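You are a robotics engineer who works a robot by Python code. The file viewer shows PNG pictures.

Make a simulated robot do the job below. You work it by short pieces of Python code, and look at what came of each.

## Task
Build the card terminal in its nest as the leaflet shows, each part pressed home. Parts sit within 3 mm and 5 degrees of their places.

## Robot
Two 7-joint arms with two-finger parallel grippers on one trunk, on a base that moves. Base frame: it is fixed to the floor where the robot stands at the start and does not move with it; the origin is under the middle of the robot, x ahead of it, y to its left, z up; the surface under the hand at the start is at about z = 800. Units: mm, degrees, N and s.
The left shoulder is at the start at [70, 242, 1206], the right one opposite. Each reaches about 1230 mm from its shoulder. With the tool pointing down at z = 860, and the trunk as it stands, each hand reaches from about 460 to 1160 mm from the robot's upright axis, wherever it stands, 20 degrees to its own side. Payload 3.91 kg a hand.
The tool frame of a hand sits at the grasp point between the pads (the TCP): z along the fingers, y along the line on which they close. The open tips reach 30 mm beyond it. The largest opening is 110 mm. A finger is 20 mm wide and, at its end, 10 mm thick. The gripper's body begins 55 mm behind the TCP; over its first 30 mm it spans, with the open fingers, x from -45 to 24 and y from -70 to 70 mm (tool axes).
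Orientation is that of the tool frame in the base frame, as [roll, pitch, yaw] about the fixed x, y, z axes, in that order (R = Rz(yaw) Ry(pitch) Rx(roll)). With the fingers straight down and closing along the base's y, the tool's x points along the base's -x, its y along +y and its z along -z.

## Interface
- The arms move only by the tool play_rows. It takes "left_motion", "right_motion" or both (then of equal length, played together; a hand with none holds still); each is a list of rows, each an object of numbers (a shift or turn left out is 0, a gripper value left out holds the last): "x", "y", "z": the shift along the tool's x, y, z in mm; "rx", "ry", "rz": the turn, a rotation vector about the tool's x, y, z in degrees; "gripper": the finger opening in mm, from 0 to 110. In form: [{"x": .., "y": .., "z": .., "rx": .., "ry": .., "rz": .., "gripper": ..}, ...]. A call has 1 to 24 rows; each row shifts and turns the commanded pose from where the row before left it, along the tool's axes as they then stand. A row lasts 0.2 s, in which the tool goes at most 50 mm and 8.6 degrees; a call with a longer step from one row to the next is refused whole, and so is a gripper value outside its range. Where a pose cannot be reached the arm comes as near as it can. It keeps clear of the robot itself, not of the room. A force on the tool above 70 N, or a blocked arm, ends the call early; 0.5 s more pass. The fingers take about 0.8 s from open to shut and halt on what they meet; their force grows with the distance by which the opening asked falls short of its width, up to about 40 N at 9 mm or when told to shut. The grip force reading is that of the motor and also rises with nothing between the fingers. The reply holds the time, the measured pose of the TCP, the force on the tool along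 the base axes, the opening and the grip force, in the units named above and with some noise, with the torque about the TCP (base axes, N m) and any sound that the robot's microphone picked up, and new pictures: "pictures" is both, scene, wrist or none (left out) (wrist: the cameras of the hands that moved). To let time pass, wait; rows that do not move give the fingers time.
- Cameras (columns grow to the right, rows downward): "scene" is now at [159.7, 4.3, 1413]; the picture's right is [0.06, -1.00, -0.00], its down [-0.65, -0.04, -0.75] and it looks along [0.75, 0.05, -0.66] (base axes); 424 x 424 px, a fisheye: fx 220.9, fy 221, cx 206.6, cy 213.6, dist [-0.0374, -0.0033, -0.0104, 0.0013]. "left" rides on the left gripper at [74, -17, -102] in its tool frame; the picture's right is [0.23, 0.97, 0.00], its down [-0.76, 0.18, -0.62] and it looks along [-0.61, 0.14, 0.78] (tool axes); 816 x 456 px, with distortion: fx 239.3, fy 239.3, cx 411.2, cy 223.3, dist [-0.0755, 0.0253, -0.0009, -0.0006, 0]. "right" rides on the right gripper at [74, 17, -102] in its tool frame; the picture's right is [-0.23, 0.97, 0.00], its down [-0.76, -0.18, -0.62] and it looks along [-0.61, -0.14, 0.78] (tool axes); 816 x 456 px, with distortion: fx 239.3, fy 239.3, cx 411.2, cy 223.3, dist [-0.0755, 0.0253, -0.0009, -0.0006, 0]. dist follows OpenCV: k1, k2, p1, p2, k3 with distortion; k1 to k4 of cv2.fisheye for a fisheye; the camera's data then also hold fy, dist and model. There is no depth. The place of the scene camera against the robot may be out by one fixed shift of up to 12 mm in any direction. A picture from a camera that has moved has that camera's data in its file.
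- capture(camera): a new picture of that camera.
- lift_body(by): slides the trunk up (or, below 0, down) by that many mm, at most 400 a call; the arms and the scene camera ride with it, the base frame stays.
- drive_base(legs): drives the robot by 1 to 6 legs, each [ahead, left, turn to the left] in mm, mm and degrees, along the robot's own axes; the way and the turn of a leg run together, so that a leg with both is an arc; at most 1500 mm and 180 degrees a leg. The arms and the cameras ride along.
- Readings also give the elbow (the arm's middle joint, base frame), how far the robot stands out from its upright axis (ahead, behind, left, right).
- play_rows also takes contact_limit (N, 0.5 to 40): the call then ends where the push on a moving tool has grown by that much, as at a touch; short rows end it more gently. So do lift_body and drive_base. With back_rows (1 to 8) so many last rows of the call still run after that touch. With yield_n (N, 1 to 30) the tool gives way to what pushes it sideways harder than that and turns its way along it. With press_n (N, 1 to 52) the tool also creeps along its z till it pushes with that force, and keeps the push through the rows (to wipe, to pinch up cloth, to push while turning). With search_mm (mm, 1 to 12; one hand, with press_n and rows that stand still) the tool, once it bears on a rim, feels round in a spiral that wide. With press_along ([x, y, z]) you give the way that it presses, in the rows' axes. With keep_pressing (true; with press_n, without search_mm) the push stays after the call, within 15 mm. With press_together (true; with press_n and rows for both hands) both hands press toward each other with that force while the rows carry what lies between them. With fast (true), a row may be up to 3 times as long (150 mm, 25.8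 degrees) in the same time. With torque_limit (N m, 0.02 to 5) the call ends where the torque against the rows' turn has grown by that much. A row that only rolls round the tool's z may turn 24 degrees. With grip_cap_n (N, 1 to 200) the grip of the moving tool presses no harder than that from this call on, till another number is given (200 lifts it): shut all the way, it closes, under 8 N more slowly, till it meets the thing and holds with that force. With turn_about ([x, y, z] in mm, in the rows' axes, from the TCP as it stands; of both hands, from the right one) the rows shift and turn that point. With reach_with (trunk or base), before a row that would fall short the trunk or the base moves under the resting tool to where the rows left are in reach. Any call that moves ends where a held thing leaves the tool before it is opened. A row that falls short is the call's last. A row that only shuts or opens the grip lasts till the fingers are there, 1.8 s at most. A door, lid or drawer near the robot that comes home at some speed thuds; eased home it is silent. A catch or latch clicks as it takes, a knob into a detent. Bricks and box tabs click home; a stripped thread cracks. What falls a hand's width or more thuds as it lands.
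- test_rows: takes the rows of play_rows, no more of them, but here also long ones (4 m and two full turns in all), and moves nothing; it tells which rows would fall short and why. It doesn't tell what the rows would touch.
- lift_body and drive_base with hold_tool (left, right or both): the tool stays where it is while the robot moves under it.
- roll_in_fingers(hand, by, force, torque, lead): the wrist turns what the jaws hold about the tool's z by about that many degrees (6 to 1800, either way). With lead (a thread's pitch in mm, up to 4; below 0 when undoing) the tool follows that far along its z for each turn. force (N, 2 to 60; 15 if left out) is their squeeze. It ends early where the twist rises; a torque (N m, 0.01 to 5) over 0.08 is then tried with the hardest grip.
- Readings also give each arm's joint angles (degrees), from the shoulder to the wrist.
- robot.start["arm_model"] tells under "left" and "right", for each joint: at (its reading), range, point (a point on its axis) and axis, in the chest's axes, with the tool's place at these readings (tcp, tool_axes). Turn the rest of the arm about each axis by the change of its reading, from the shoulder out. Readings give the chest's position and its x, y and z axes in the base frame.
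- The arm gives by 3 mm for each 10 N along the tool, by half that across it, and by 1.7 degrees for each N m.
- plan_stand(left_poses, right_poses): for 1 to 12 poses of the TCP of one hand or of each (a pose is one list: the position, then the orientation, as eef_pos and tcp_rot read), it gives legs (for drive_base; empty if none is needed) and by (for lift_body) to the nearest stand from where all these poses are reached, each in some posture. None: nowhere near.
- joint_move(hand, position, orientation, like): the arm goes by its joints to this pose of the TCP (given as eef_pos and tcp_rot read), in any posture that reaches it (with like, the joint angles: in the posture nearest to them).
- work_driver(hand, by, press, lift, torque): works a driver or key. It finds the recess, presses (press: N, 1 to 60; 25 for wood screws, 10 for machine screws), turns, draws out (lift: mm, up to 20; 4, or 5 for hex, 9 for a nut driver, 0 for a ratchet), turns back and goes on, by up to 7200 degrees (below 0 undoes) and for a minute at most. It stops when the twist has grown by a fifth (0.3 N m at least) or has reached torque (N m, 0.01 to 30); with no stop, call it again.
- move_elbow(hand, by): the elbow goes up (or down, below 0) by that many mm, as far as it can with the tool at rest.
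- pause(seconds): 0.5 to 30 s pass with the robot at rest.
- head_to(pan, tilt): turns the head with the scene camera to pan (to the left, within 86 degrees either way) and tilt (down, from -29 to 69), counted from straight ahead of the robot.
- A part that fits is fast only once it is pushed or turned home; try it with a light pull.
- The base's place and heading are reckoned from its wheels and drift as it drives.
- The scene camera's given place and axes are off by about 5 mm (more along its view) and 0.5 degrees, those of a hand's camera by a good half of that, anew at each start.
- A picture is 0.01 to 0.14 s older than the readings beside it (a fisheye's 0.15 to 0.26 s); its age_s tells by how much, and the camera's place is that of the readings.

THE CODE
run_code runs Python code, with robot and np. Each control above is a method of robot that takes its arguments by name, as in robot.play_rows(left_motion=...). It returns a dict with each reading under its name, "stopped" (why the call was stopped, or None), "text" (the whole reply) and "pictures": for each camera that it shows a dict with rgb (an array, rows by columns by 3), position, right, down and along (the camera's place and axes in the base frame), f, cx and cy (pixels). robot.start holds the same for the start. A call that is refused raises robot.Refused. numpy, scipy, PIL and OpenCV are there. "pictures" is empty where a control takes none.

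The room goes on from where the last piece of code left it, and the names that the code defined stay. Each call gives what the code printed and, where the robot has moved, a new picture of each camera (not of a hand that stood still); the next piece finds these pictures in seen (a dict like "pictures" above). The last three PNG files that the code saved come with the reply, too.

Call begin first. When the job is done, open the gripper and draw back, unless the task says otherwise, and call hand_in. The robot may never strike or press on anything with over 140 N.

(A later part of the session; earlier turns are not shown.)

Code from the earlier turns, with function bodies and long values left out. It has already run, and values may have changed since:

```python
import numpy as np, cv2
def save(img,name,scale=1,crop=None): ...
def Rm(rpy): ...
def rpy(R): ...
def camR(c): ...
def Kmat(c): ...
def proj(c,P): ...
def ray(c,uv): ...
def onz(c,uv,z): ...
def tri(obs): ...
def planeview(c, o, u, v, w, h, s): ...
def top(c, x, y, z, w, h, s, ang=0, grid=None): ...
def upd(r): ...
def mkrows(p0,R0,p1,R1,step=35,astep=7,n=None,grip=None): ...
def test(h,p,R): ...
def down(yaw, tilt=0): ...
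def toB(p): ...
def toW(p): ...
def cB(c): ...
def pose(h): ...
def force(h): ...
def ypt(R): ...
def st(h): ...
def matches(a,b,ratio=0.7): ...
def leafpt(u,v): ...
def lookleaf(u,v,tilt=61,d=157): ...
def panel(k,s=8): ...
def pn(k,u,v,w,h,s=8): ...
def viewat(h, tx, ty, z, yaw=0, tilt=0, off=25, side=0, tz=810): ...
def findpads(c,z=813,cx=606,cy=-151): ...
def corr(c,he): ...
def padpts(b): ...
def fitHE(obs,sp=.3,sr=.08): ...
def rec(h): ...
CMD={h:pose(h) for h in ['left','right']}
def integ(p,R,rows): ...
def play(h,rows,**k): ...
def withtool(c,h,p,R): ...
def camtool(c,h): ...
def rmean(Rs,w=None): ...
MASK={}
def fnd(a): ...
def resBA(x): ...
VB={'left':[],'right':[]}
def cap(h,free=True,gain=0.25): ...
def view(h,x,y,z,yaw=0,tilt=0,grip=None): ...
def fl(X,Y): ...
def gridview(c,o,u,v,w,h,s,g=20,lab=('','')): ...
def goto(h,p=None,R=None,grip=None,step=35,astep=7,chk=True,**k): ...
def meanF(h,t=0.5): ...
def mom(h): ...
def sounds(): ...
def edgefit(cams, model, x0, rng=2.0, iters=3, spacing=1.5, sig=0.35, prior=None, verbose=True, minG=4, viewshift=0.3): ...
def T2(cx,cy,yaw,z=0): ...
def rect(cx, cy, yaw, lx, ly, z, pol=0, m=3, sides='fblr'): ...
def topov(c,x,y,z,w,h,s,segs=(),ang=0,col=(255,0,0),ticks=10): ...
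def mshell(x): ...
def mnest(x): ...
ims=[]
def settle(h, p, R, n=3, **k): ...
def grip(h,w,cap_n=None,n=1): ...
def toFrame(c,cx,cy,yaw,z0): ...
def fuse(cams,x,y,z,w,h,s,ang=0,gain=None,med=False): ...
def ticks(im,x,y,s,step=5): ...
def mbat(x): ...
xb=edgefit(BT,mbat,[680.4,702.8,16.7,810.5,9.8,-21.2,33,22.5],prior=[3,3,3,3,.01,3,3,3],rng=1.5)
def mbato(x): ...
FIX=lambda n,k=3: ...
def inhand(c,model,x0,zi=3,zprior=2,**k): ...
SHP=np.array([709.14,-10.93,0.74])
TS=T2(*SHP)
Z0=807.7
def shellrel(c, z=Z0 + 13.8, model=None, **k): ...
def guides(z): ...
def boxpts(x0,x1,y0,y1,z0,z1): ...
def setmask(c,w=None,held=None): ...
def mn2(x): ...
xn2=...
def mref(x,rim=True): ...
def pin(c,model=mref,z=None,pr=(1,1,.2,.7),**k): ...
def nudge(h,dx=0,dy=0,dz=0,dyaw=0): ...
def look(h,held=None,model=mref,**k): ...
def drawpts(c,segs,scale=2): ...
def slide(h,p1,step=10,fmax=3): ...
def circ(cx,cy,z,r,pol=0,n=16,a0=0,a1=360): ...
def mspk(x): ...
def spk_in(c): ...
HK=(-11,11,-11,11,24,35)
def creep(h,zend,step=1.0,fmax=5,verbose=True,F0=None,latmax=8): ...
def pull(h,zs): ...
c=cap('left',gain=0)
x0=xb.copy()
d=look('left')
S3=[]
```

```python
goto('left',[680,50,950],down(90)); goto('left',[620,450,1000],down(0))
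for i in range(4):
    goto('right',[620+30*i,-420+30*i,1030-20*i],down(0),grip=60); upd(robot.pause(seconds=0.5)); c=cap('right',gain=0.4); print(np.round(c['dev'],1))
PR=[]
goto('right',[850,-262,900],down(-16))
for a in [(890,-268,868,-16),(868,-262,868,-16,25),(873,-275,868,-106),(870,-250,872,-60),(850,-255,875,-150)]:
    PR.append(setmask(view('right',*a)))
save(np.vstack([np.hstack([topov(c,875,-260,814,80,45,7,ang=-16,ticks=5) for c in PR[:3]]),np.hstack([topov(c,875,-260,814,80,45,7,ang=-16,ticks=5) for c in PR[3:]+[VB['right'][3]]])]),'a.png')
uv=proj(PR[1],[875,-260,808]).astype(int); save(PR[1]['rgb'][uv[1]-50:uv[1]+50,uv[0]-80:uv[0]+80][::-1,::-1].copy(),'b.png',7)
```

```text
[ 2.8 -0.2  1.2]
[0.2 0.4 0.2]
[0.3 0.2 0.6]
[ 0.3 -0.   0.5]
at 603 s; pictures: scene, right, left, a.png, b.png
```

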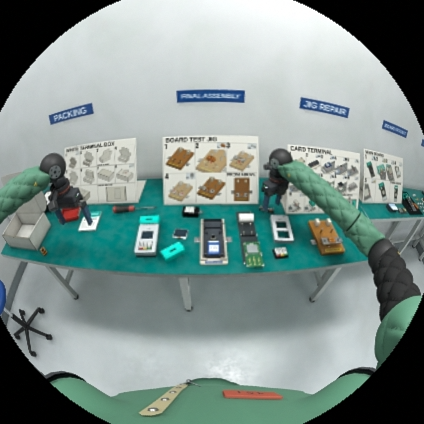

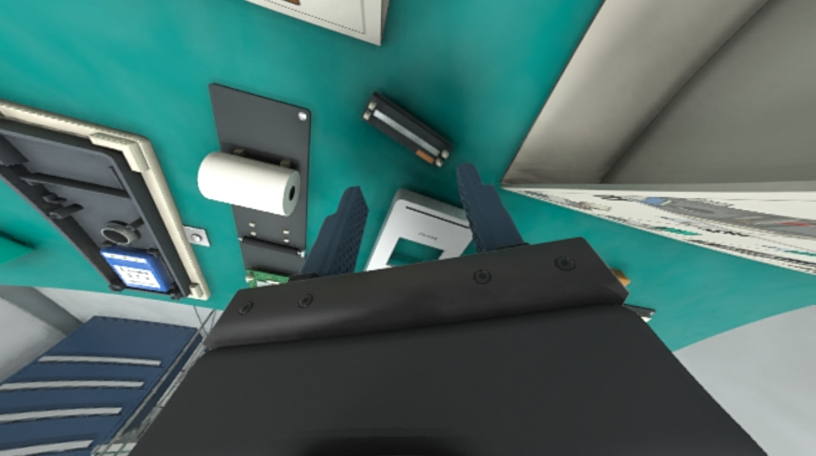

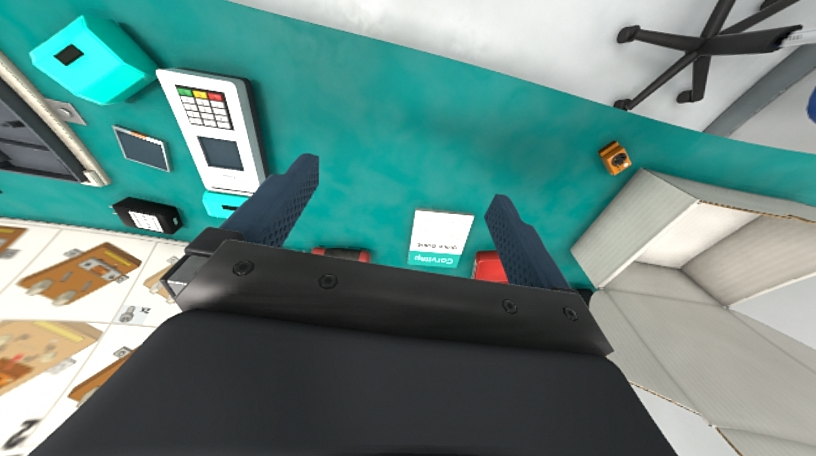

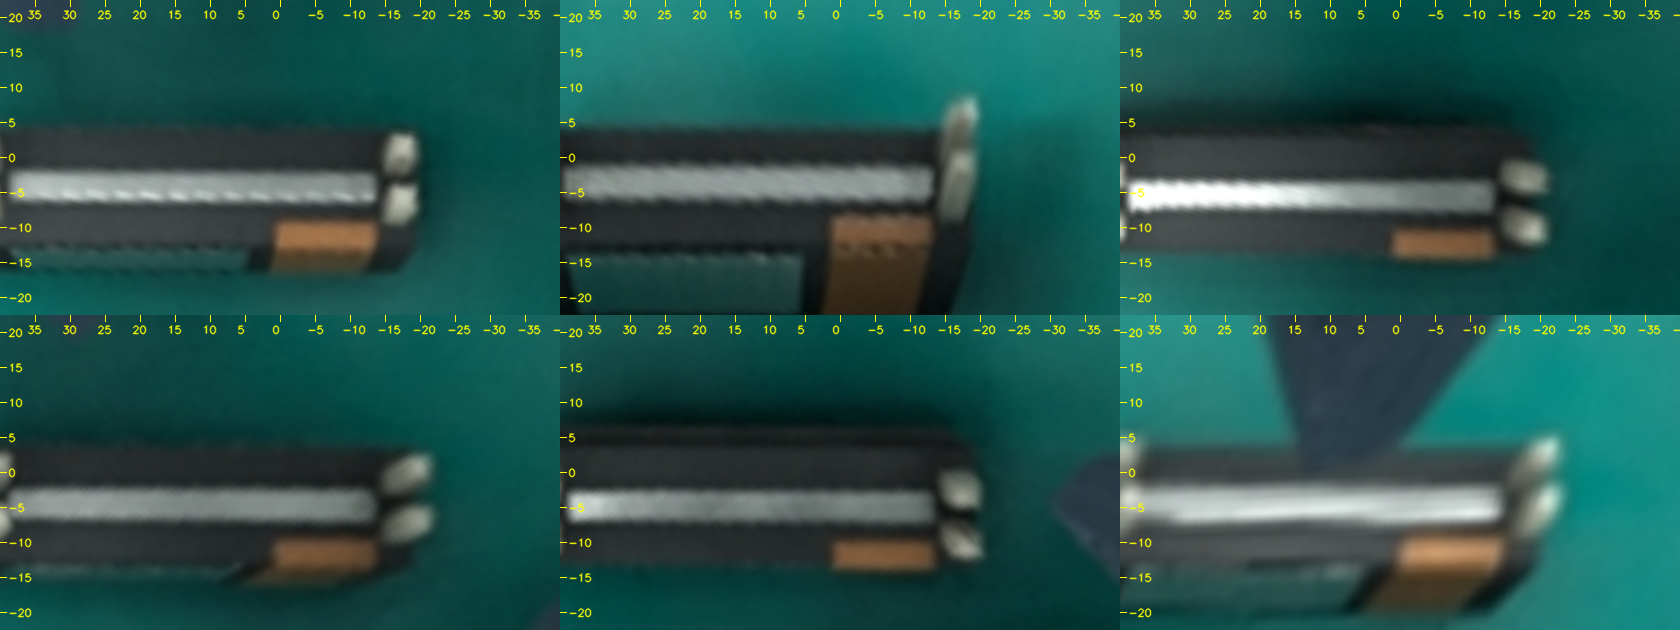

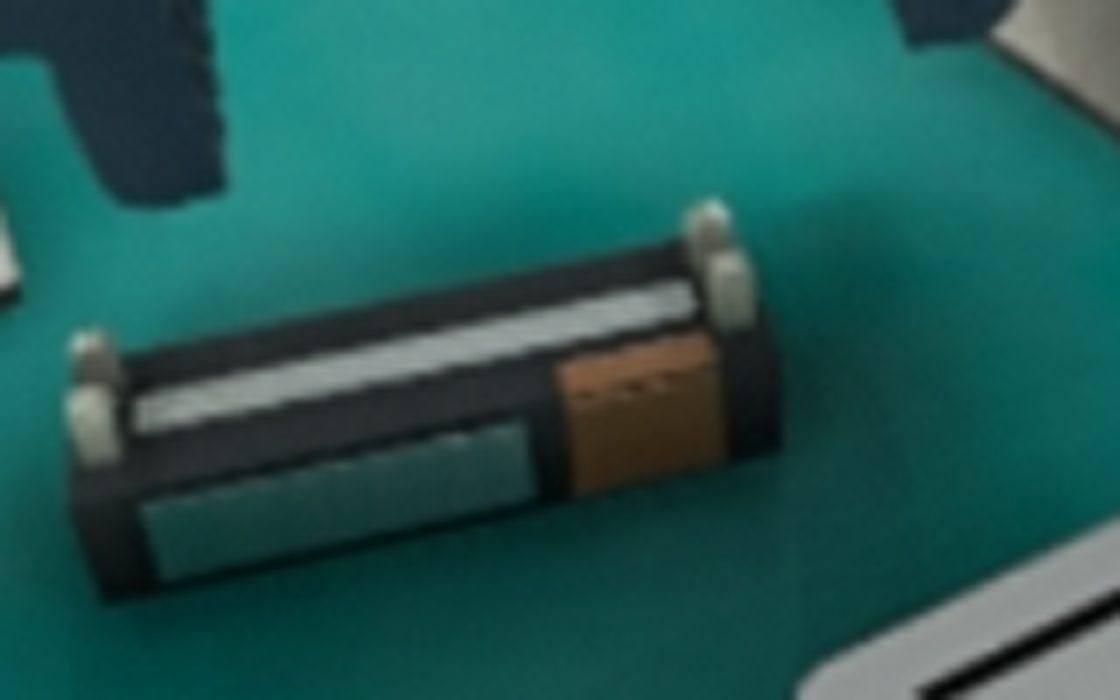

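```python
def mpr(x):
    cx,cy,yaw,z,lx,ly=x; return rect(cx,cy,yaw,lx,ly,z,1,0.7)
xp=edgefit(PR,mpr,[874,-246.5,-16,814.5,4.5,52],rng=1.2)
PF=[toFrame(c,*xp[:3],0) for c in PR]
save(np.vstack([np.hstack([ticks(top(d,0,0,z,76,32,7),0,0,7) for d in (PF[0],PF[2],PF[4])]) for z in (xp[3],822)]+[np.hstack([ticks(fuse(PF,0,0,z,76,32,7),0,0,7) for z in (xp[3],819,822)])]),'a.png')
yp=xp[2]-90
goto('right',[xp[0],xp[1],875],down(yp),grip=30)
c=settle('right',[xp[0],xp[1],855],down(yp))
x=edgefit([setmask(c)],mpr,xp,prior=FIX(6),viewshift=0); print(c['tp'])
```

```text
fit [ 874.08 -246.2   -16.32  815.08    4.55   52.19] n [70, 70, 70, 70, 70] med res mm 0.10 shift [0.49 0.24 0.02]
fit [ 874.25 -246.7   -16.32  815.08    4.55   52.19] n [70] med res mm 0.10 shift [0. 0. 0.]
[ 874.04815267 -246.07517924  855.41509039]
at 609 s; pictures: scene, right, a.png
```

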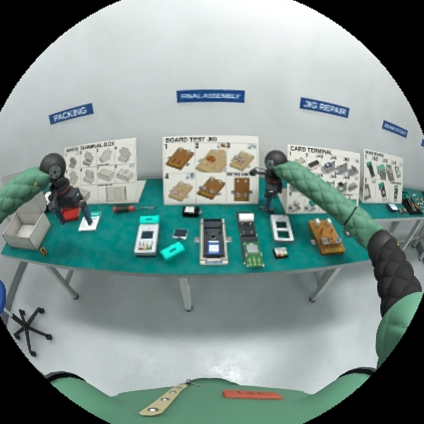

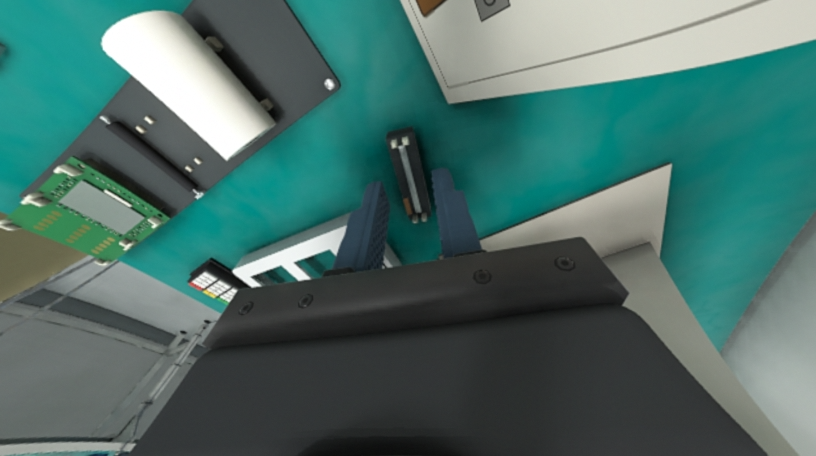

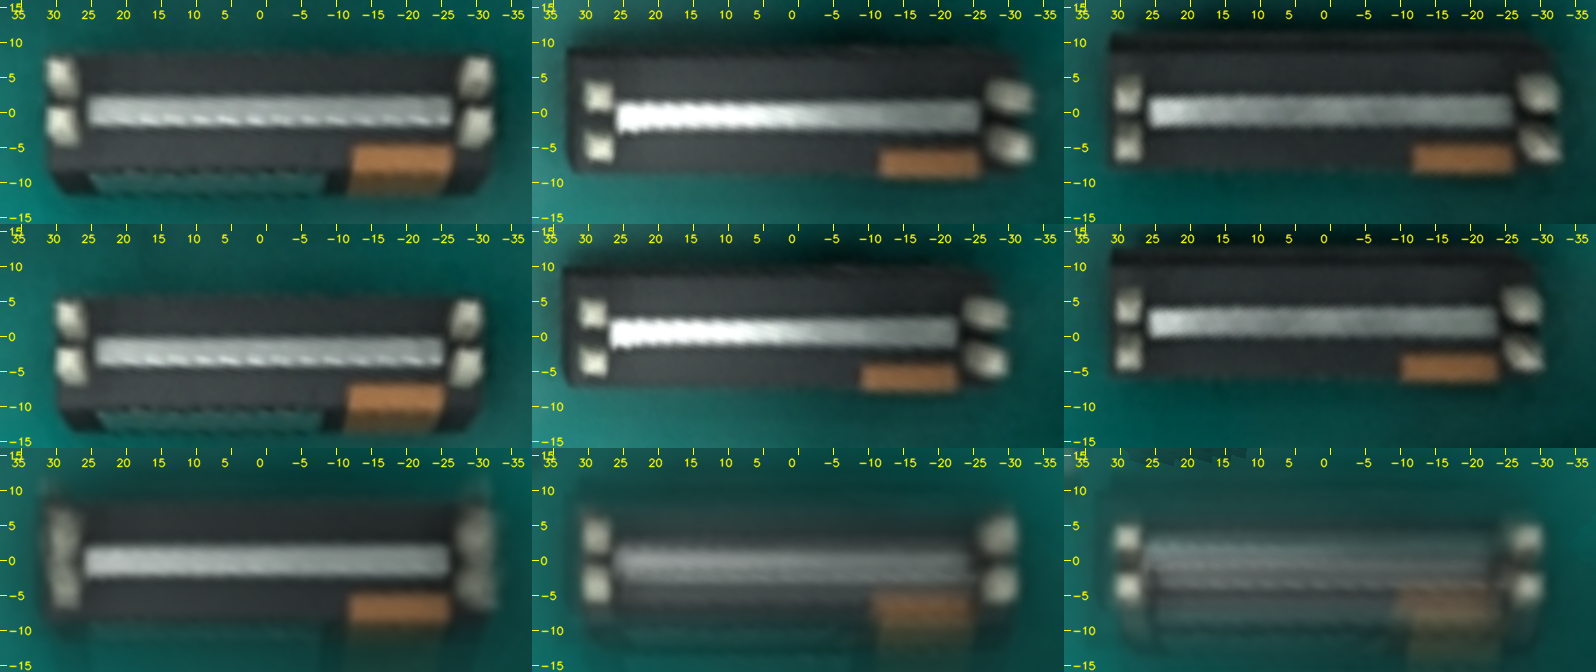

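```python
o=creep('right',839.5,4,3)
c=setmask(cap('right')); x=edgefit([c],mpr,xp,prior=FIX(6),viewshift=0); print(c['tp'])
grip('right',0,18)
goto('right',[xp[0],xp[1],865],step=8); upd(robot.pause(seconds=0.5)); c=cap('right'); c['mask']=MASK['right']*0+255
x0=xp.copy(); x0[3]=c['tp'][2]-24.5
x=inhand(c,mpr,x0,zprior=.01,rng=1.2); x=inhand(c,mpr,x0,zprior=2,rng=1.2)
save(topov(c,*x[:2],x[3],76,50,9,mpr(x),ang=xp[2]),'a.png')
```

```text
fit [ 874.22 -246.55  -16.37  815.08    4.55   52.19] n [70] med res mm 0.06 shift [0. 0. 0.]
[ 874.05694267 -245.83283618  839.95153247]
right t 615.8 pos [ 873.2 -246.5  839.5] yaw/tilt/lean [-106.4   -0.     0.2] F [-0.7 -1.1  1.2] M [ 0.05 -0.02 -0.03] w 16.3 gf 15.5 stop None
   > right joints allow a turn about the tool's z of: [220.0, -140.0]
fit [ 873.47 -245.55  -16.58  840.36    4.55   52.19] n [70] med res mm 0.09 shift [0. 0. 0.]
in hand (fwd,left,up) [  0.78  -0.02 -24.5 ] dyaw 89.84 tilt/lean [0.06 0.1 ]
fit [ 873.61 -245.28  -16.56  840.81    4.55   52.19] n [70] med res mm 0.10 shift [0. 0. 0.]
in hand (fwd,left,up) [  0.48   0.04 -24.05] dyaw 89.86 tilt/lean [0.06 0.1 ]
at 617 s; pictures: scene, right, a.png
```

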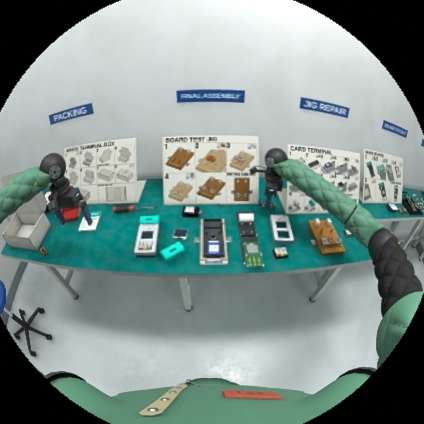

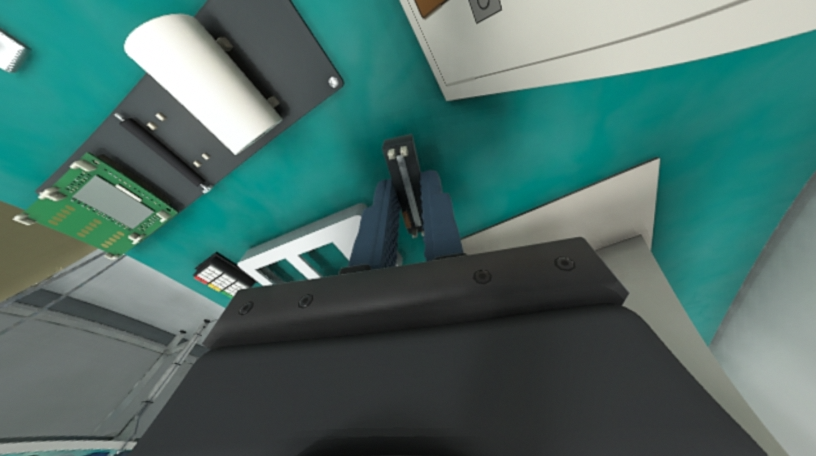

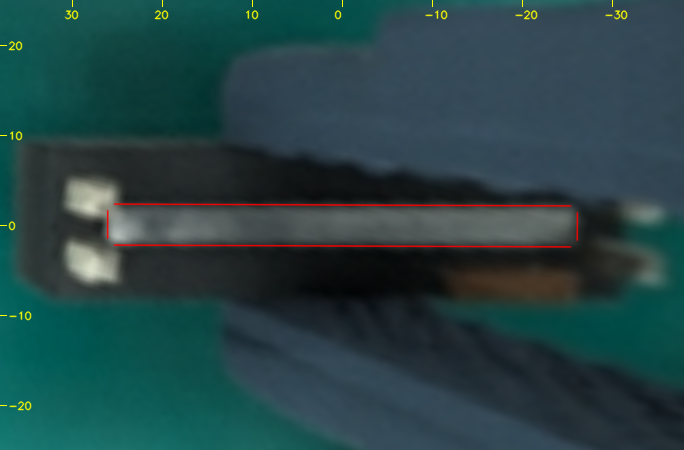

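```python
goto('right',[850,-240,925]); p=TS(35.7,0.7,0); RP=down(SHP[2]-89.85)
goto('right',[p[0],p[1],925],RP)
c=settle('right',[p[0],p[1],866],RP)
HP=(-34,34,-10,10,16,41)
d=pin(setmask(c,held=HP))
def pg(z): return [((xx,yy,z),(xx+5*-np.sign(xx-35),yy,z)) for xx in (25.8,45.5) for yy in (33,-33)]+[((xx,yy,z),(xx,yy*0.85,z)) for xx in (25.8,45.5) for yy in (33,-33)]
im=topov(d,35,0,9,110,90,9,pg(9)+rect(0,0,0,178,70,13.8,m=0)); save((255*(im/255.)**0.6).astype(np.uint8),'a.png')
```

```text
ref seen off by [ 0.55 -0.79 -0.12 -0.39] | tcp in shell [34.99  1.   58.56] [-89.84  -0.15   0.03]
at 625 s; pictures: scene, right, a.png
```

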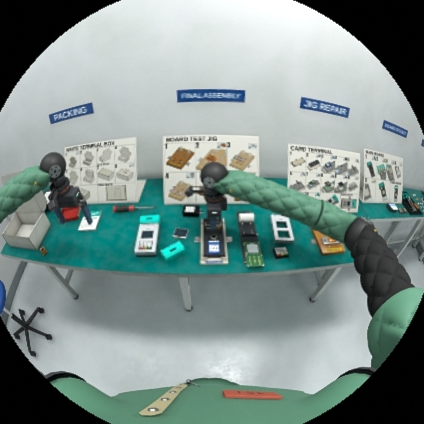

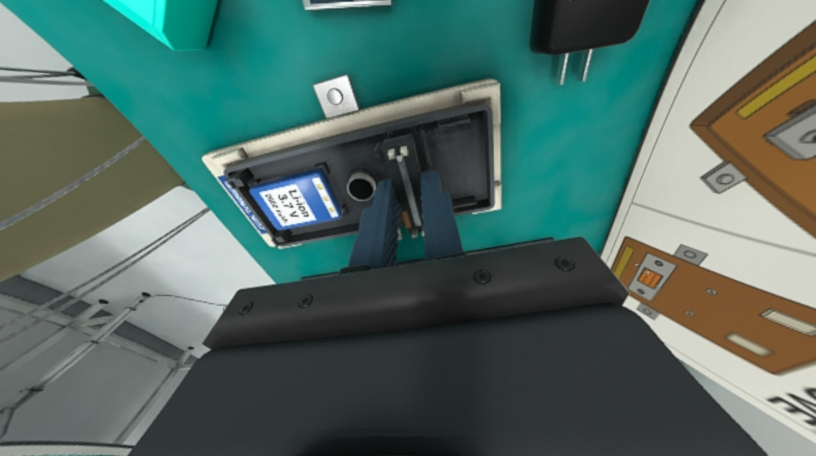

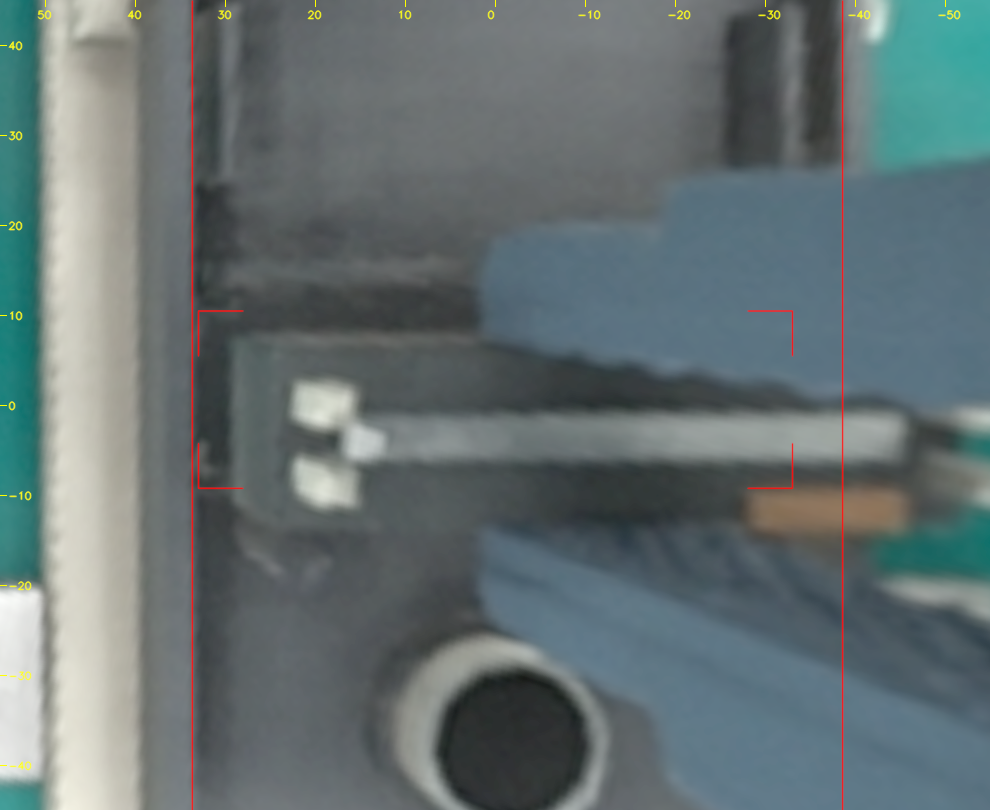

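```python
x0=xb.copy(); x0[:4]=[-53.3,0,0,15.3]
xbs=edgefit(S3,mbat,x0,prior=[3,3,3,3,.01,1,1,1],viewshift=0.1)
XSP=np.array([-1.83,-0.57,11.66,8.54])
def tr(segs,x):
    T=T2(*x[:3]); dz=x[3]-xn2[3]+Z0
    return [(T(*s_[0])+[0,0,dz],T(*s_[1])+[0,0,dz],*s_[2:]) for s_ in segs]
def mref2(x): return mref(x)+tr(mbat(xbs)+mspk(XSP),x)
d=pin(c,mref2)
d=pin(c,lambda x:tr(mbat(xbs)+mspk(XSP),x))
nudge('right',0.7,-0.2,-4); d=look('right',HP,mref2)
nudge('right',0,0,-3); d=look('right',HP,mref2)
```

```text
fit [-53.86  -0.26  -0.02  15.02   9.8  -20.89  32.67  22.44] n [85, 89, 95] med res mm 0.10 shift [0.04 0.06 0.  ]
ref seen off by [ 0.55 -0.82 -0.1  -0.36] | tcp in shell [35.    1.02 58.54] [-89.86  -0.15   0.03]
ref seen off by [ 0.9  -0.57 -0.02  0.31] | tcp in shell [34.64  0.72 57.87] [-89.94  -0.15   0.03]
ref seen off by [ 0.12 -0.22 -0.03 -0.25] | tcp in shell [35.87  0.9  54.89] [-89.87  -0.08   0.05]
ref seen off by [ 0.19 -0.28 -0.05 -0.18] | tcp in shell [35.9   0.64 51.62] [-89.88  -0.11   0.03]
at 627 s; pictures: scene, right
```

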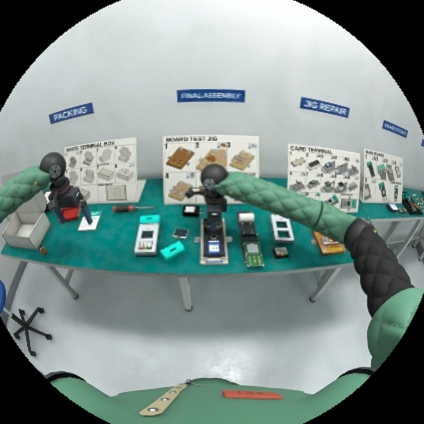

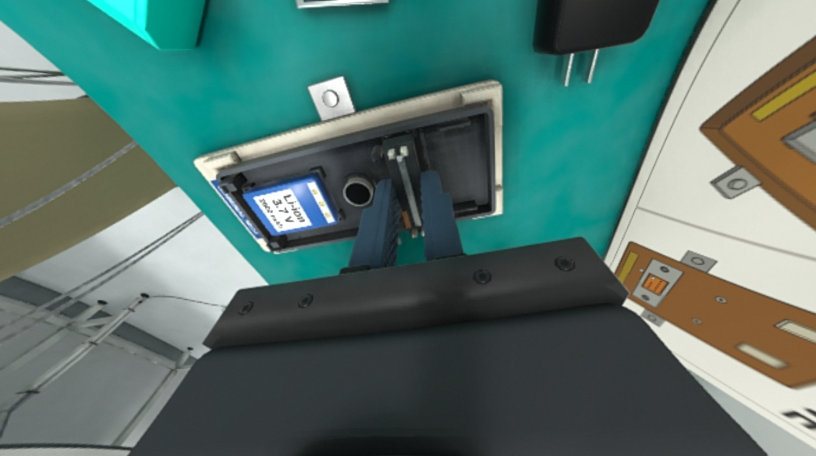

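```python
nudge('right',-0.45,-0.2,0)
o=creep('right',843,1,9); d=look('right',HP,mref2)
```

```text
z 851.0 read 850.9 F [ 0.6  2.  -0.1] M [ 0.01  0.   -0.01] w 16.3 
z 850.0 read 849.2 F [-0.5  2.  -0.6] M [ 0.05 -0.01  0.  ] w 16.3 
z 849.0 read 849.0 F [1.  2.4 2.5] M [ 0.03  0.01 -0.01] w 16.3 ['heard: snap']
z 848.0 read 849.0 F [-0.2  0.7  5.9] M [-0.05  0.02  0.  ] w 16.3 
z 847.0 read 848.9 F [-0.8  0.2  7.6] M [0.03 0.04 0.02] w 16.3 
z 846.0 read 848.9 F [-1.9  0.6  7.4] M [-0.01  0.05  0.  ] w 16.3 
z 845.0 read 848.9 F [-1.6  0.6 10.4] M [-0.01  0.03  0.  ] w 16.3 
ref seen off by [ 1.12 -0.25 -0.28  1.48] | tcp in shell [36.71  0.   40.82] [-89.64  -0.18   0.04]
at 641 s; pictures: scene, right
```

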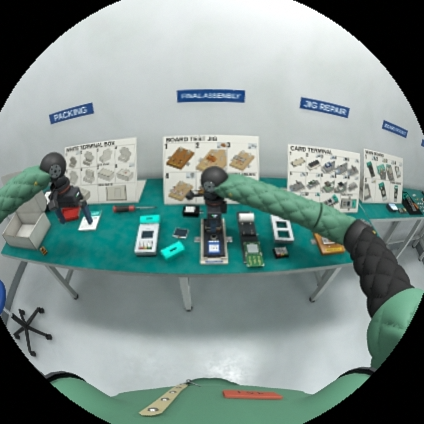

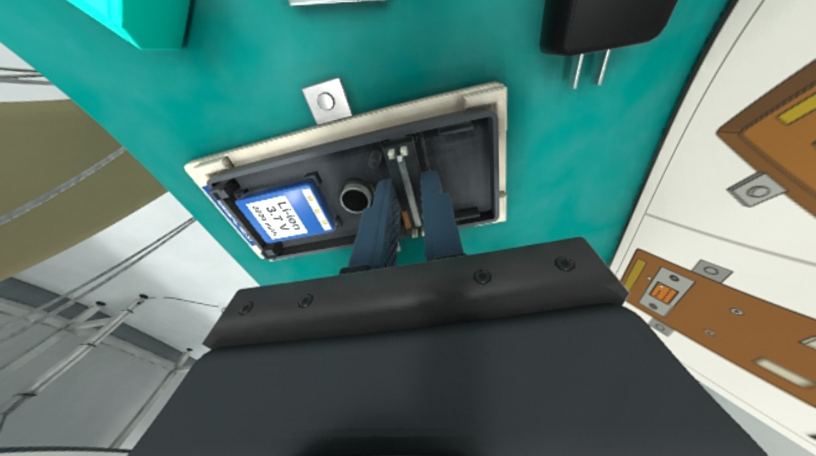

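```python
o=creep('right',842,1,15,F0=np.zeros(3))
goto('right',[*CMD['right'][0][:2],849.5],chk=False); grip('right',25)
goto('right',[*CMD['right'][0][:2],875],step=10); grip('right',90)
S4=[]
for a in [(745,-30,872,-90),(770,-15,875,0),(720,-5,878,-180)]:
    S4.append(pin(setmask(view('right',*a)),mref2))
xps=edgefit(S4,mpr,[35.7,0,0,17.5,4.55,52.2],rng=1.2,viewshift=0.1)
save(np.hstack([ticks(top(d,35,0,24,80,60,7),35,0,7) for d in S4]),'a.png')
RO=[]
goto('right',[720,-100,900],down(-150))
for a in [(700,-150,868,-180),(727,-160,868,-90),(745,-150,868,0),(715,-150,868,0,30),(727,-115,868,-90,35)]:
    RO.append(setmask(view('right',*a,grip=70)))
save(np.vstack([np.hstack([topov(c,730,-148,807,80,50,7,ticks=5) for c in RO[:3]]),np.hstack([topov(c,730,-148,807,80,50,7,ticks=5) for c in RO[3:]+[VB['right'][4]]])]),'b.png')
ims=[]
for c in RO[3:]:
    uv=proj(c,[730,-148,806]).astype(int); ims.append(c['rgb'][uv[1]-50:uv[1]+50,uv[0]-60:uv[0]+60][::-1,::-1])
save(np.hstack(ims),'c.png',6)
```

```text
z 844.0 read 848.9 F [-1.3 -1.1 11.7] M [-0.05  0.07 -0.01] w 16.3 
z 843.0 read 848.9 F [-1.4 -1.  16.1] M [-0.03  0.06  0.  ] w 16.3 
right t 644.6 pos [747.5 -10.6 848.8] yaw/tilt/lean [-88.7  -0.1   0.1] F [ 0.9 -0.1 -0.2] M [ 0.06 -0.02  0.02] w 25.1 gf 0.1 stop None
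   > right joints allow a turn about the tool's z of: [200.0, -150.0]
right t 647.2 pos [744.6  -9.4 876.4] yaw/tilt/lean [-88.6  -0.   -0.1] F [-0.5  0.4  0. ] M [-0.02 -0.    0.02] w 90.5 gf 0.0 stop None
   > right joints allow a turn about the tool's z of: [200.0, -150.0]
ref seen off by [-0.44 -0.65 -0.04 -1.03] | tcp in shell [ 35.63 -18.97  66.24] [-90.35  -0.01  -0.15]
ref seen off by [-0.68 -0.46  0.12 -0.02] | tcp in shell [61.93 -4.36 67.84] [-0.69  0.18 -0.37]
Traceback (most recent call last):
  File "code58", line 7, in <module>
    S4.append(pin(setmask(view('right',*a)),mref2))
                          ~~~~^^^^^^^^^^^^
  File "code21", line 17, in view
    goto(h,[x,y,z],down(yaw,tilt),grip=grip)
    ~~~~^^^^^^^^^^^^^^^^^^^^^^^^^^^^^^^^^^^^
  File "code24", line 7, in goto
    assert 'every row is in reach' in t,t
           ^^^^^^^^^^^^^^^^^^^^^^^^^^^^
AssertionError: right hand would fall short: row 9, 10, 11, 12, 13, 14, 15, 16, 17, 18, 19, 20, 21, 22, 23, 24 (row 9: joint 7 at its end (1 is at the shoulder); short by 1.0 mm and 3.0 degrees; another posture of the arm reaches the last pose; with reach_with the robot looks for a place from which the rows are in reach)
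at 652 s; pictures: scene, right
```

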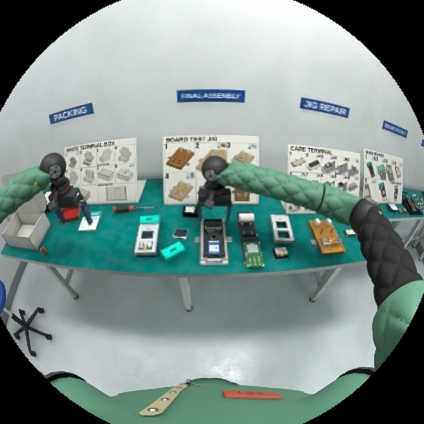

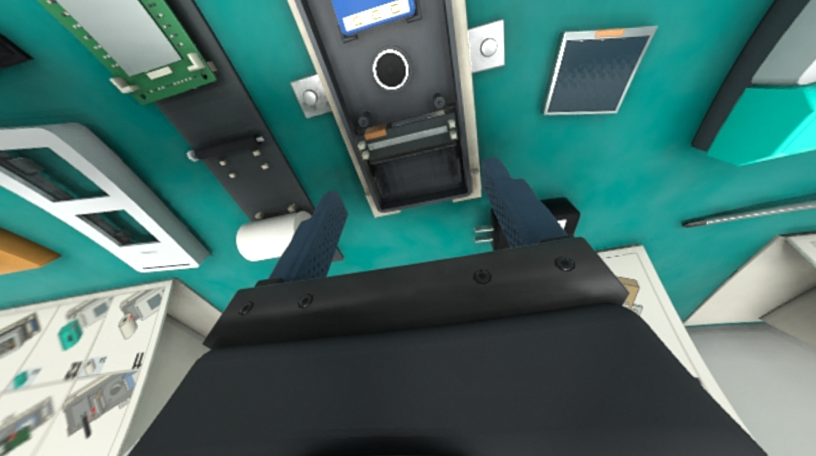

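```python
goto('right',[745,-10,880],down(-90))
S4.append(pin(setmask(view('right',720,-5,878,-179)),mref2))
xps=edgefit(S4,mpr,[36.3,0,0,17.5,4.55,52.2],rng=1.5,viewshift=0.1)
save(np.hstack([ticks(top(d,35,0,24,80,60,7),35,0,7) for d in S4]),'a.png')
RO=[]
goto('right',[720,-100,900],down(-150))
for a in [(700,-150,868,-179),(727,-160,868,-90),(745,-150,868,0),(715,-150,872,0,30),(727,-115,872,-90,35)]:
    RO.append(setmask(view('right',*a,grip=70)))
save(np.vstack([np.hstack([topov(c,730,-148,807,80,50,7,ticks=5) for c in RO[:3]]),np.hstack([topov(c,730,-148,807,80,50,7,ticks=5) for c in RO[3:]+[VB['right'][4]]])]),'b.png')
ims=[]
for c in RO[3:]:
    uv=proj(c,[730,-148,806]).astype(int); ims.append(c['rgb'][uv[1]-50:uv[1]+50,uv[0]-60:uv[0]+60][::-1,::-1])
save(np.hstack(ims),'c.png',6)
```

```text
ref seen off by [-0.44 -0.16  0.02 -0.03] | tcp in shell [11.74  6.13 69.86] [-179.61    0.09    0.14]
fit [36.05 -0.23  0.05 18.54  4.37 52.26] n [70, 70, 70] med res mm 0.05 shift [0.09 0.   0.01]
at 675 s; pictures: scene, right, a.png, b.png, c.png
```

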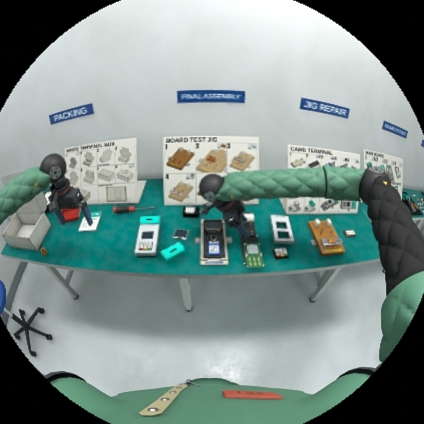

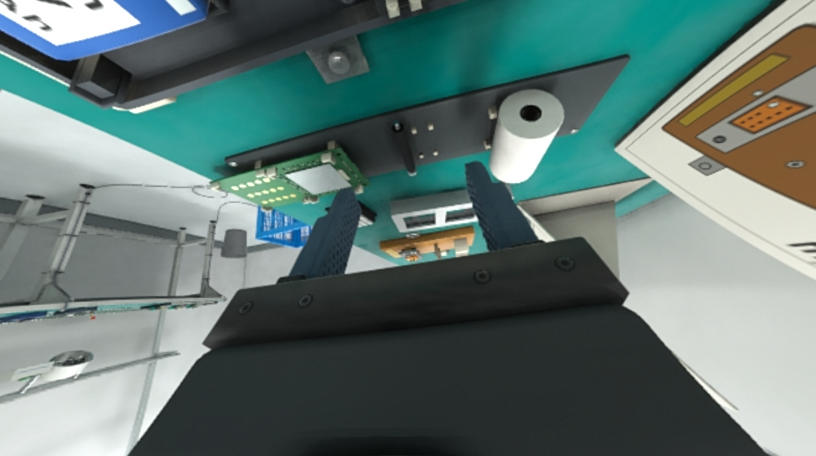

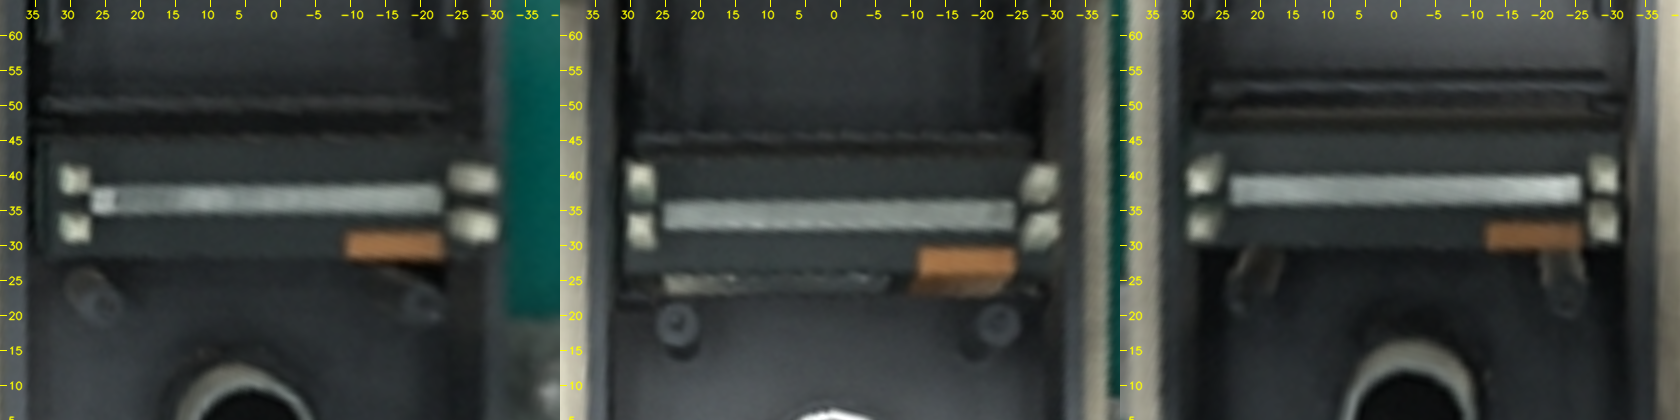

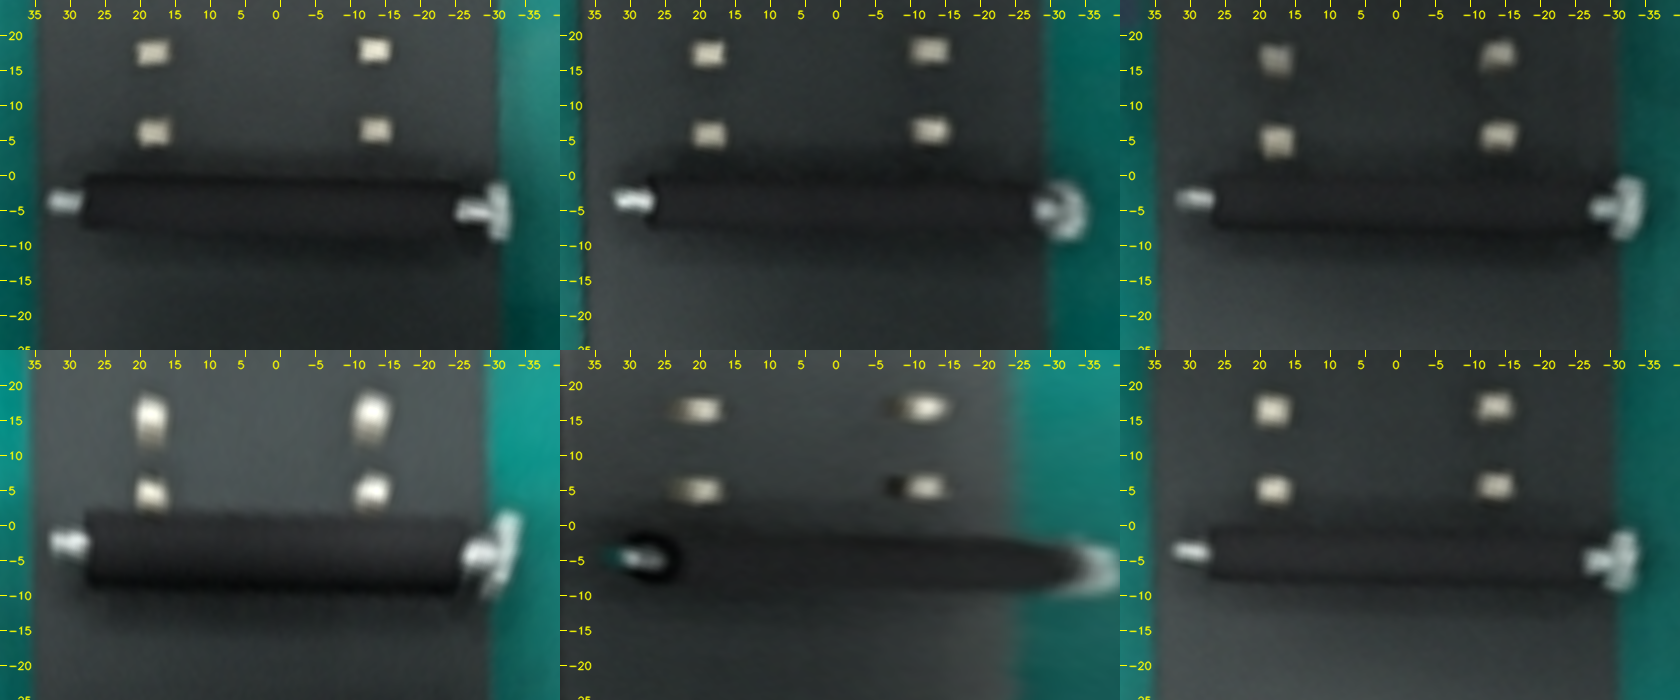

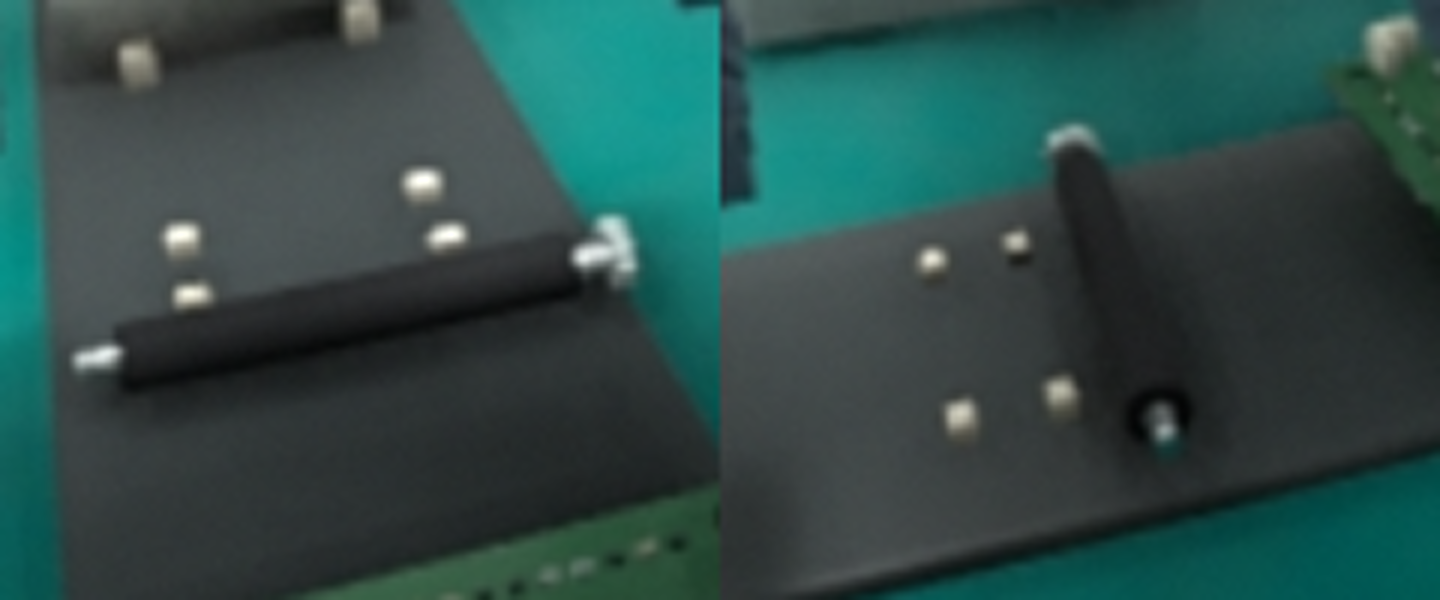

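```python
def mro(x):
    cx,cy,yaw,z,r,rs,Lr=x; T=T2(cx,cy,yaw)
    sg=[]
    for y0,y1 in [(27.5,31),(-29.5,-27.3)]:
        sg+=[(T(rs,y0,z),T(rs,y1,z),1),(T(-rs,y1,z),T(-rs,y0,z),1)]
    sg+=[(T(r,-24,z),T(r,24,z),-1),(T(-r,24,z),T(-r,-24,z),-1)]
    return sg
xr=edgefit(RO[:3]+[VB['right'][4]],mro,[725.8,-147.6,-1.4,807.3,4,1.5,53],prior=[3,.01,3,2,1,1,.01],rng=1.2,spacing=0.7,minG=2.5)
RF=[toFrame(c,*xr[:3],0) for c in RO]
g=lambda im:(255*(im/255.)**0.6).astype(np.uint8)
save(np.vstack([ticks(g(top(d,0,0,xr[3],76,16,18)),0,0,18,2) for d in RF[:4]]),'a.png')
for d in RF[:4]: print(np.round(d['position'],1))
save(np.vstack([ticks(g(top(d,36,-0.23,22.5,76,16,18)),36,0,18,2) for d in S4]),'b.png')
for d in S4: print(np.round(d['position'],1))
```

```text
Traceback (most recent call last):
  File "code60", line 9, in <module>
    xr=edgefit(RO[:3]+[VB['right'][4]],mro,[725.8,-147.6,-1.4,807.3,4,1.5,53],prior=[3,.01,3,2,1,1,.01],rng=1.2,spacing=0.7,minG=2.5)
  File "code26", line 27, in edgefit
    pr=cv2.remap(im,uv[...,0],uv[...,1],cv2.INTER_CUBIC); ok=cv2.remap(c.get('mask',MASK[c['hand']]),uv[...,0],uv[...,1],cv2.INTER_NEAREST).min(1)>0
                                                                                         ~^^^^^^^^
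KeyError: 'hand'
at 675 s; pictures: none, as the robot has not moved
```

```python
for h in VB:
    for c in VB[h]: c['hand']=h
xr=edgefit(RO[:3],mro,[725.8,-147.6,-1.4,807.3,4,1.5,53],prior=[3,.01,3,2,1,1,.01],rng=1.2,spacing=0.7,minG=2.5)
RF=[toFrame(c,*xr[:3],0) for c in RO]
g=lambda im:(255*(im/255.)**0.6).astype(np.uint8)
save(np.vstack([ticks(g(top(d,0,0,xr[3],76,14,18)),0,0,18,2) for d in RF[:4]]),'a.png')
for d in RF[:4]: print(np.round(d['position'],1))
save(np.vstack([ticks(g(top(d,36,-0.23,22.5,76,14,18)),36,0,18,2) for d in S4]),'b.png')
for d in S4: print(np.round(d['position'],1))
```

```text
fit [ 725.63 -147.6    -1.42  807.53    4.45    1.45   53.  ] n [105, 82, 108] med res mm 0.11 shift [0.25 0.   0.02]
[ 48.8 -19.4 971.8]
[ 17.9  62.6 972.5]
[-55.4  14.8 971.9]
[-128.2   12.9  924.3]
[ 54.6  55.9 170.1]
[-13.2  15.4 171.4]
[ 87.  -11.3 173.7]
at 675 s; pictures: a.png, b.png
```

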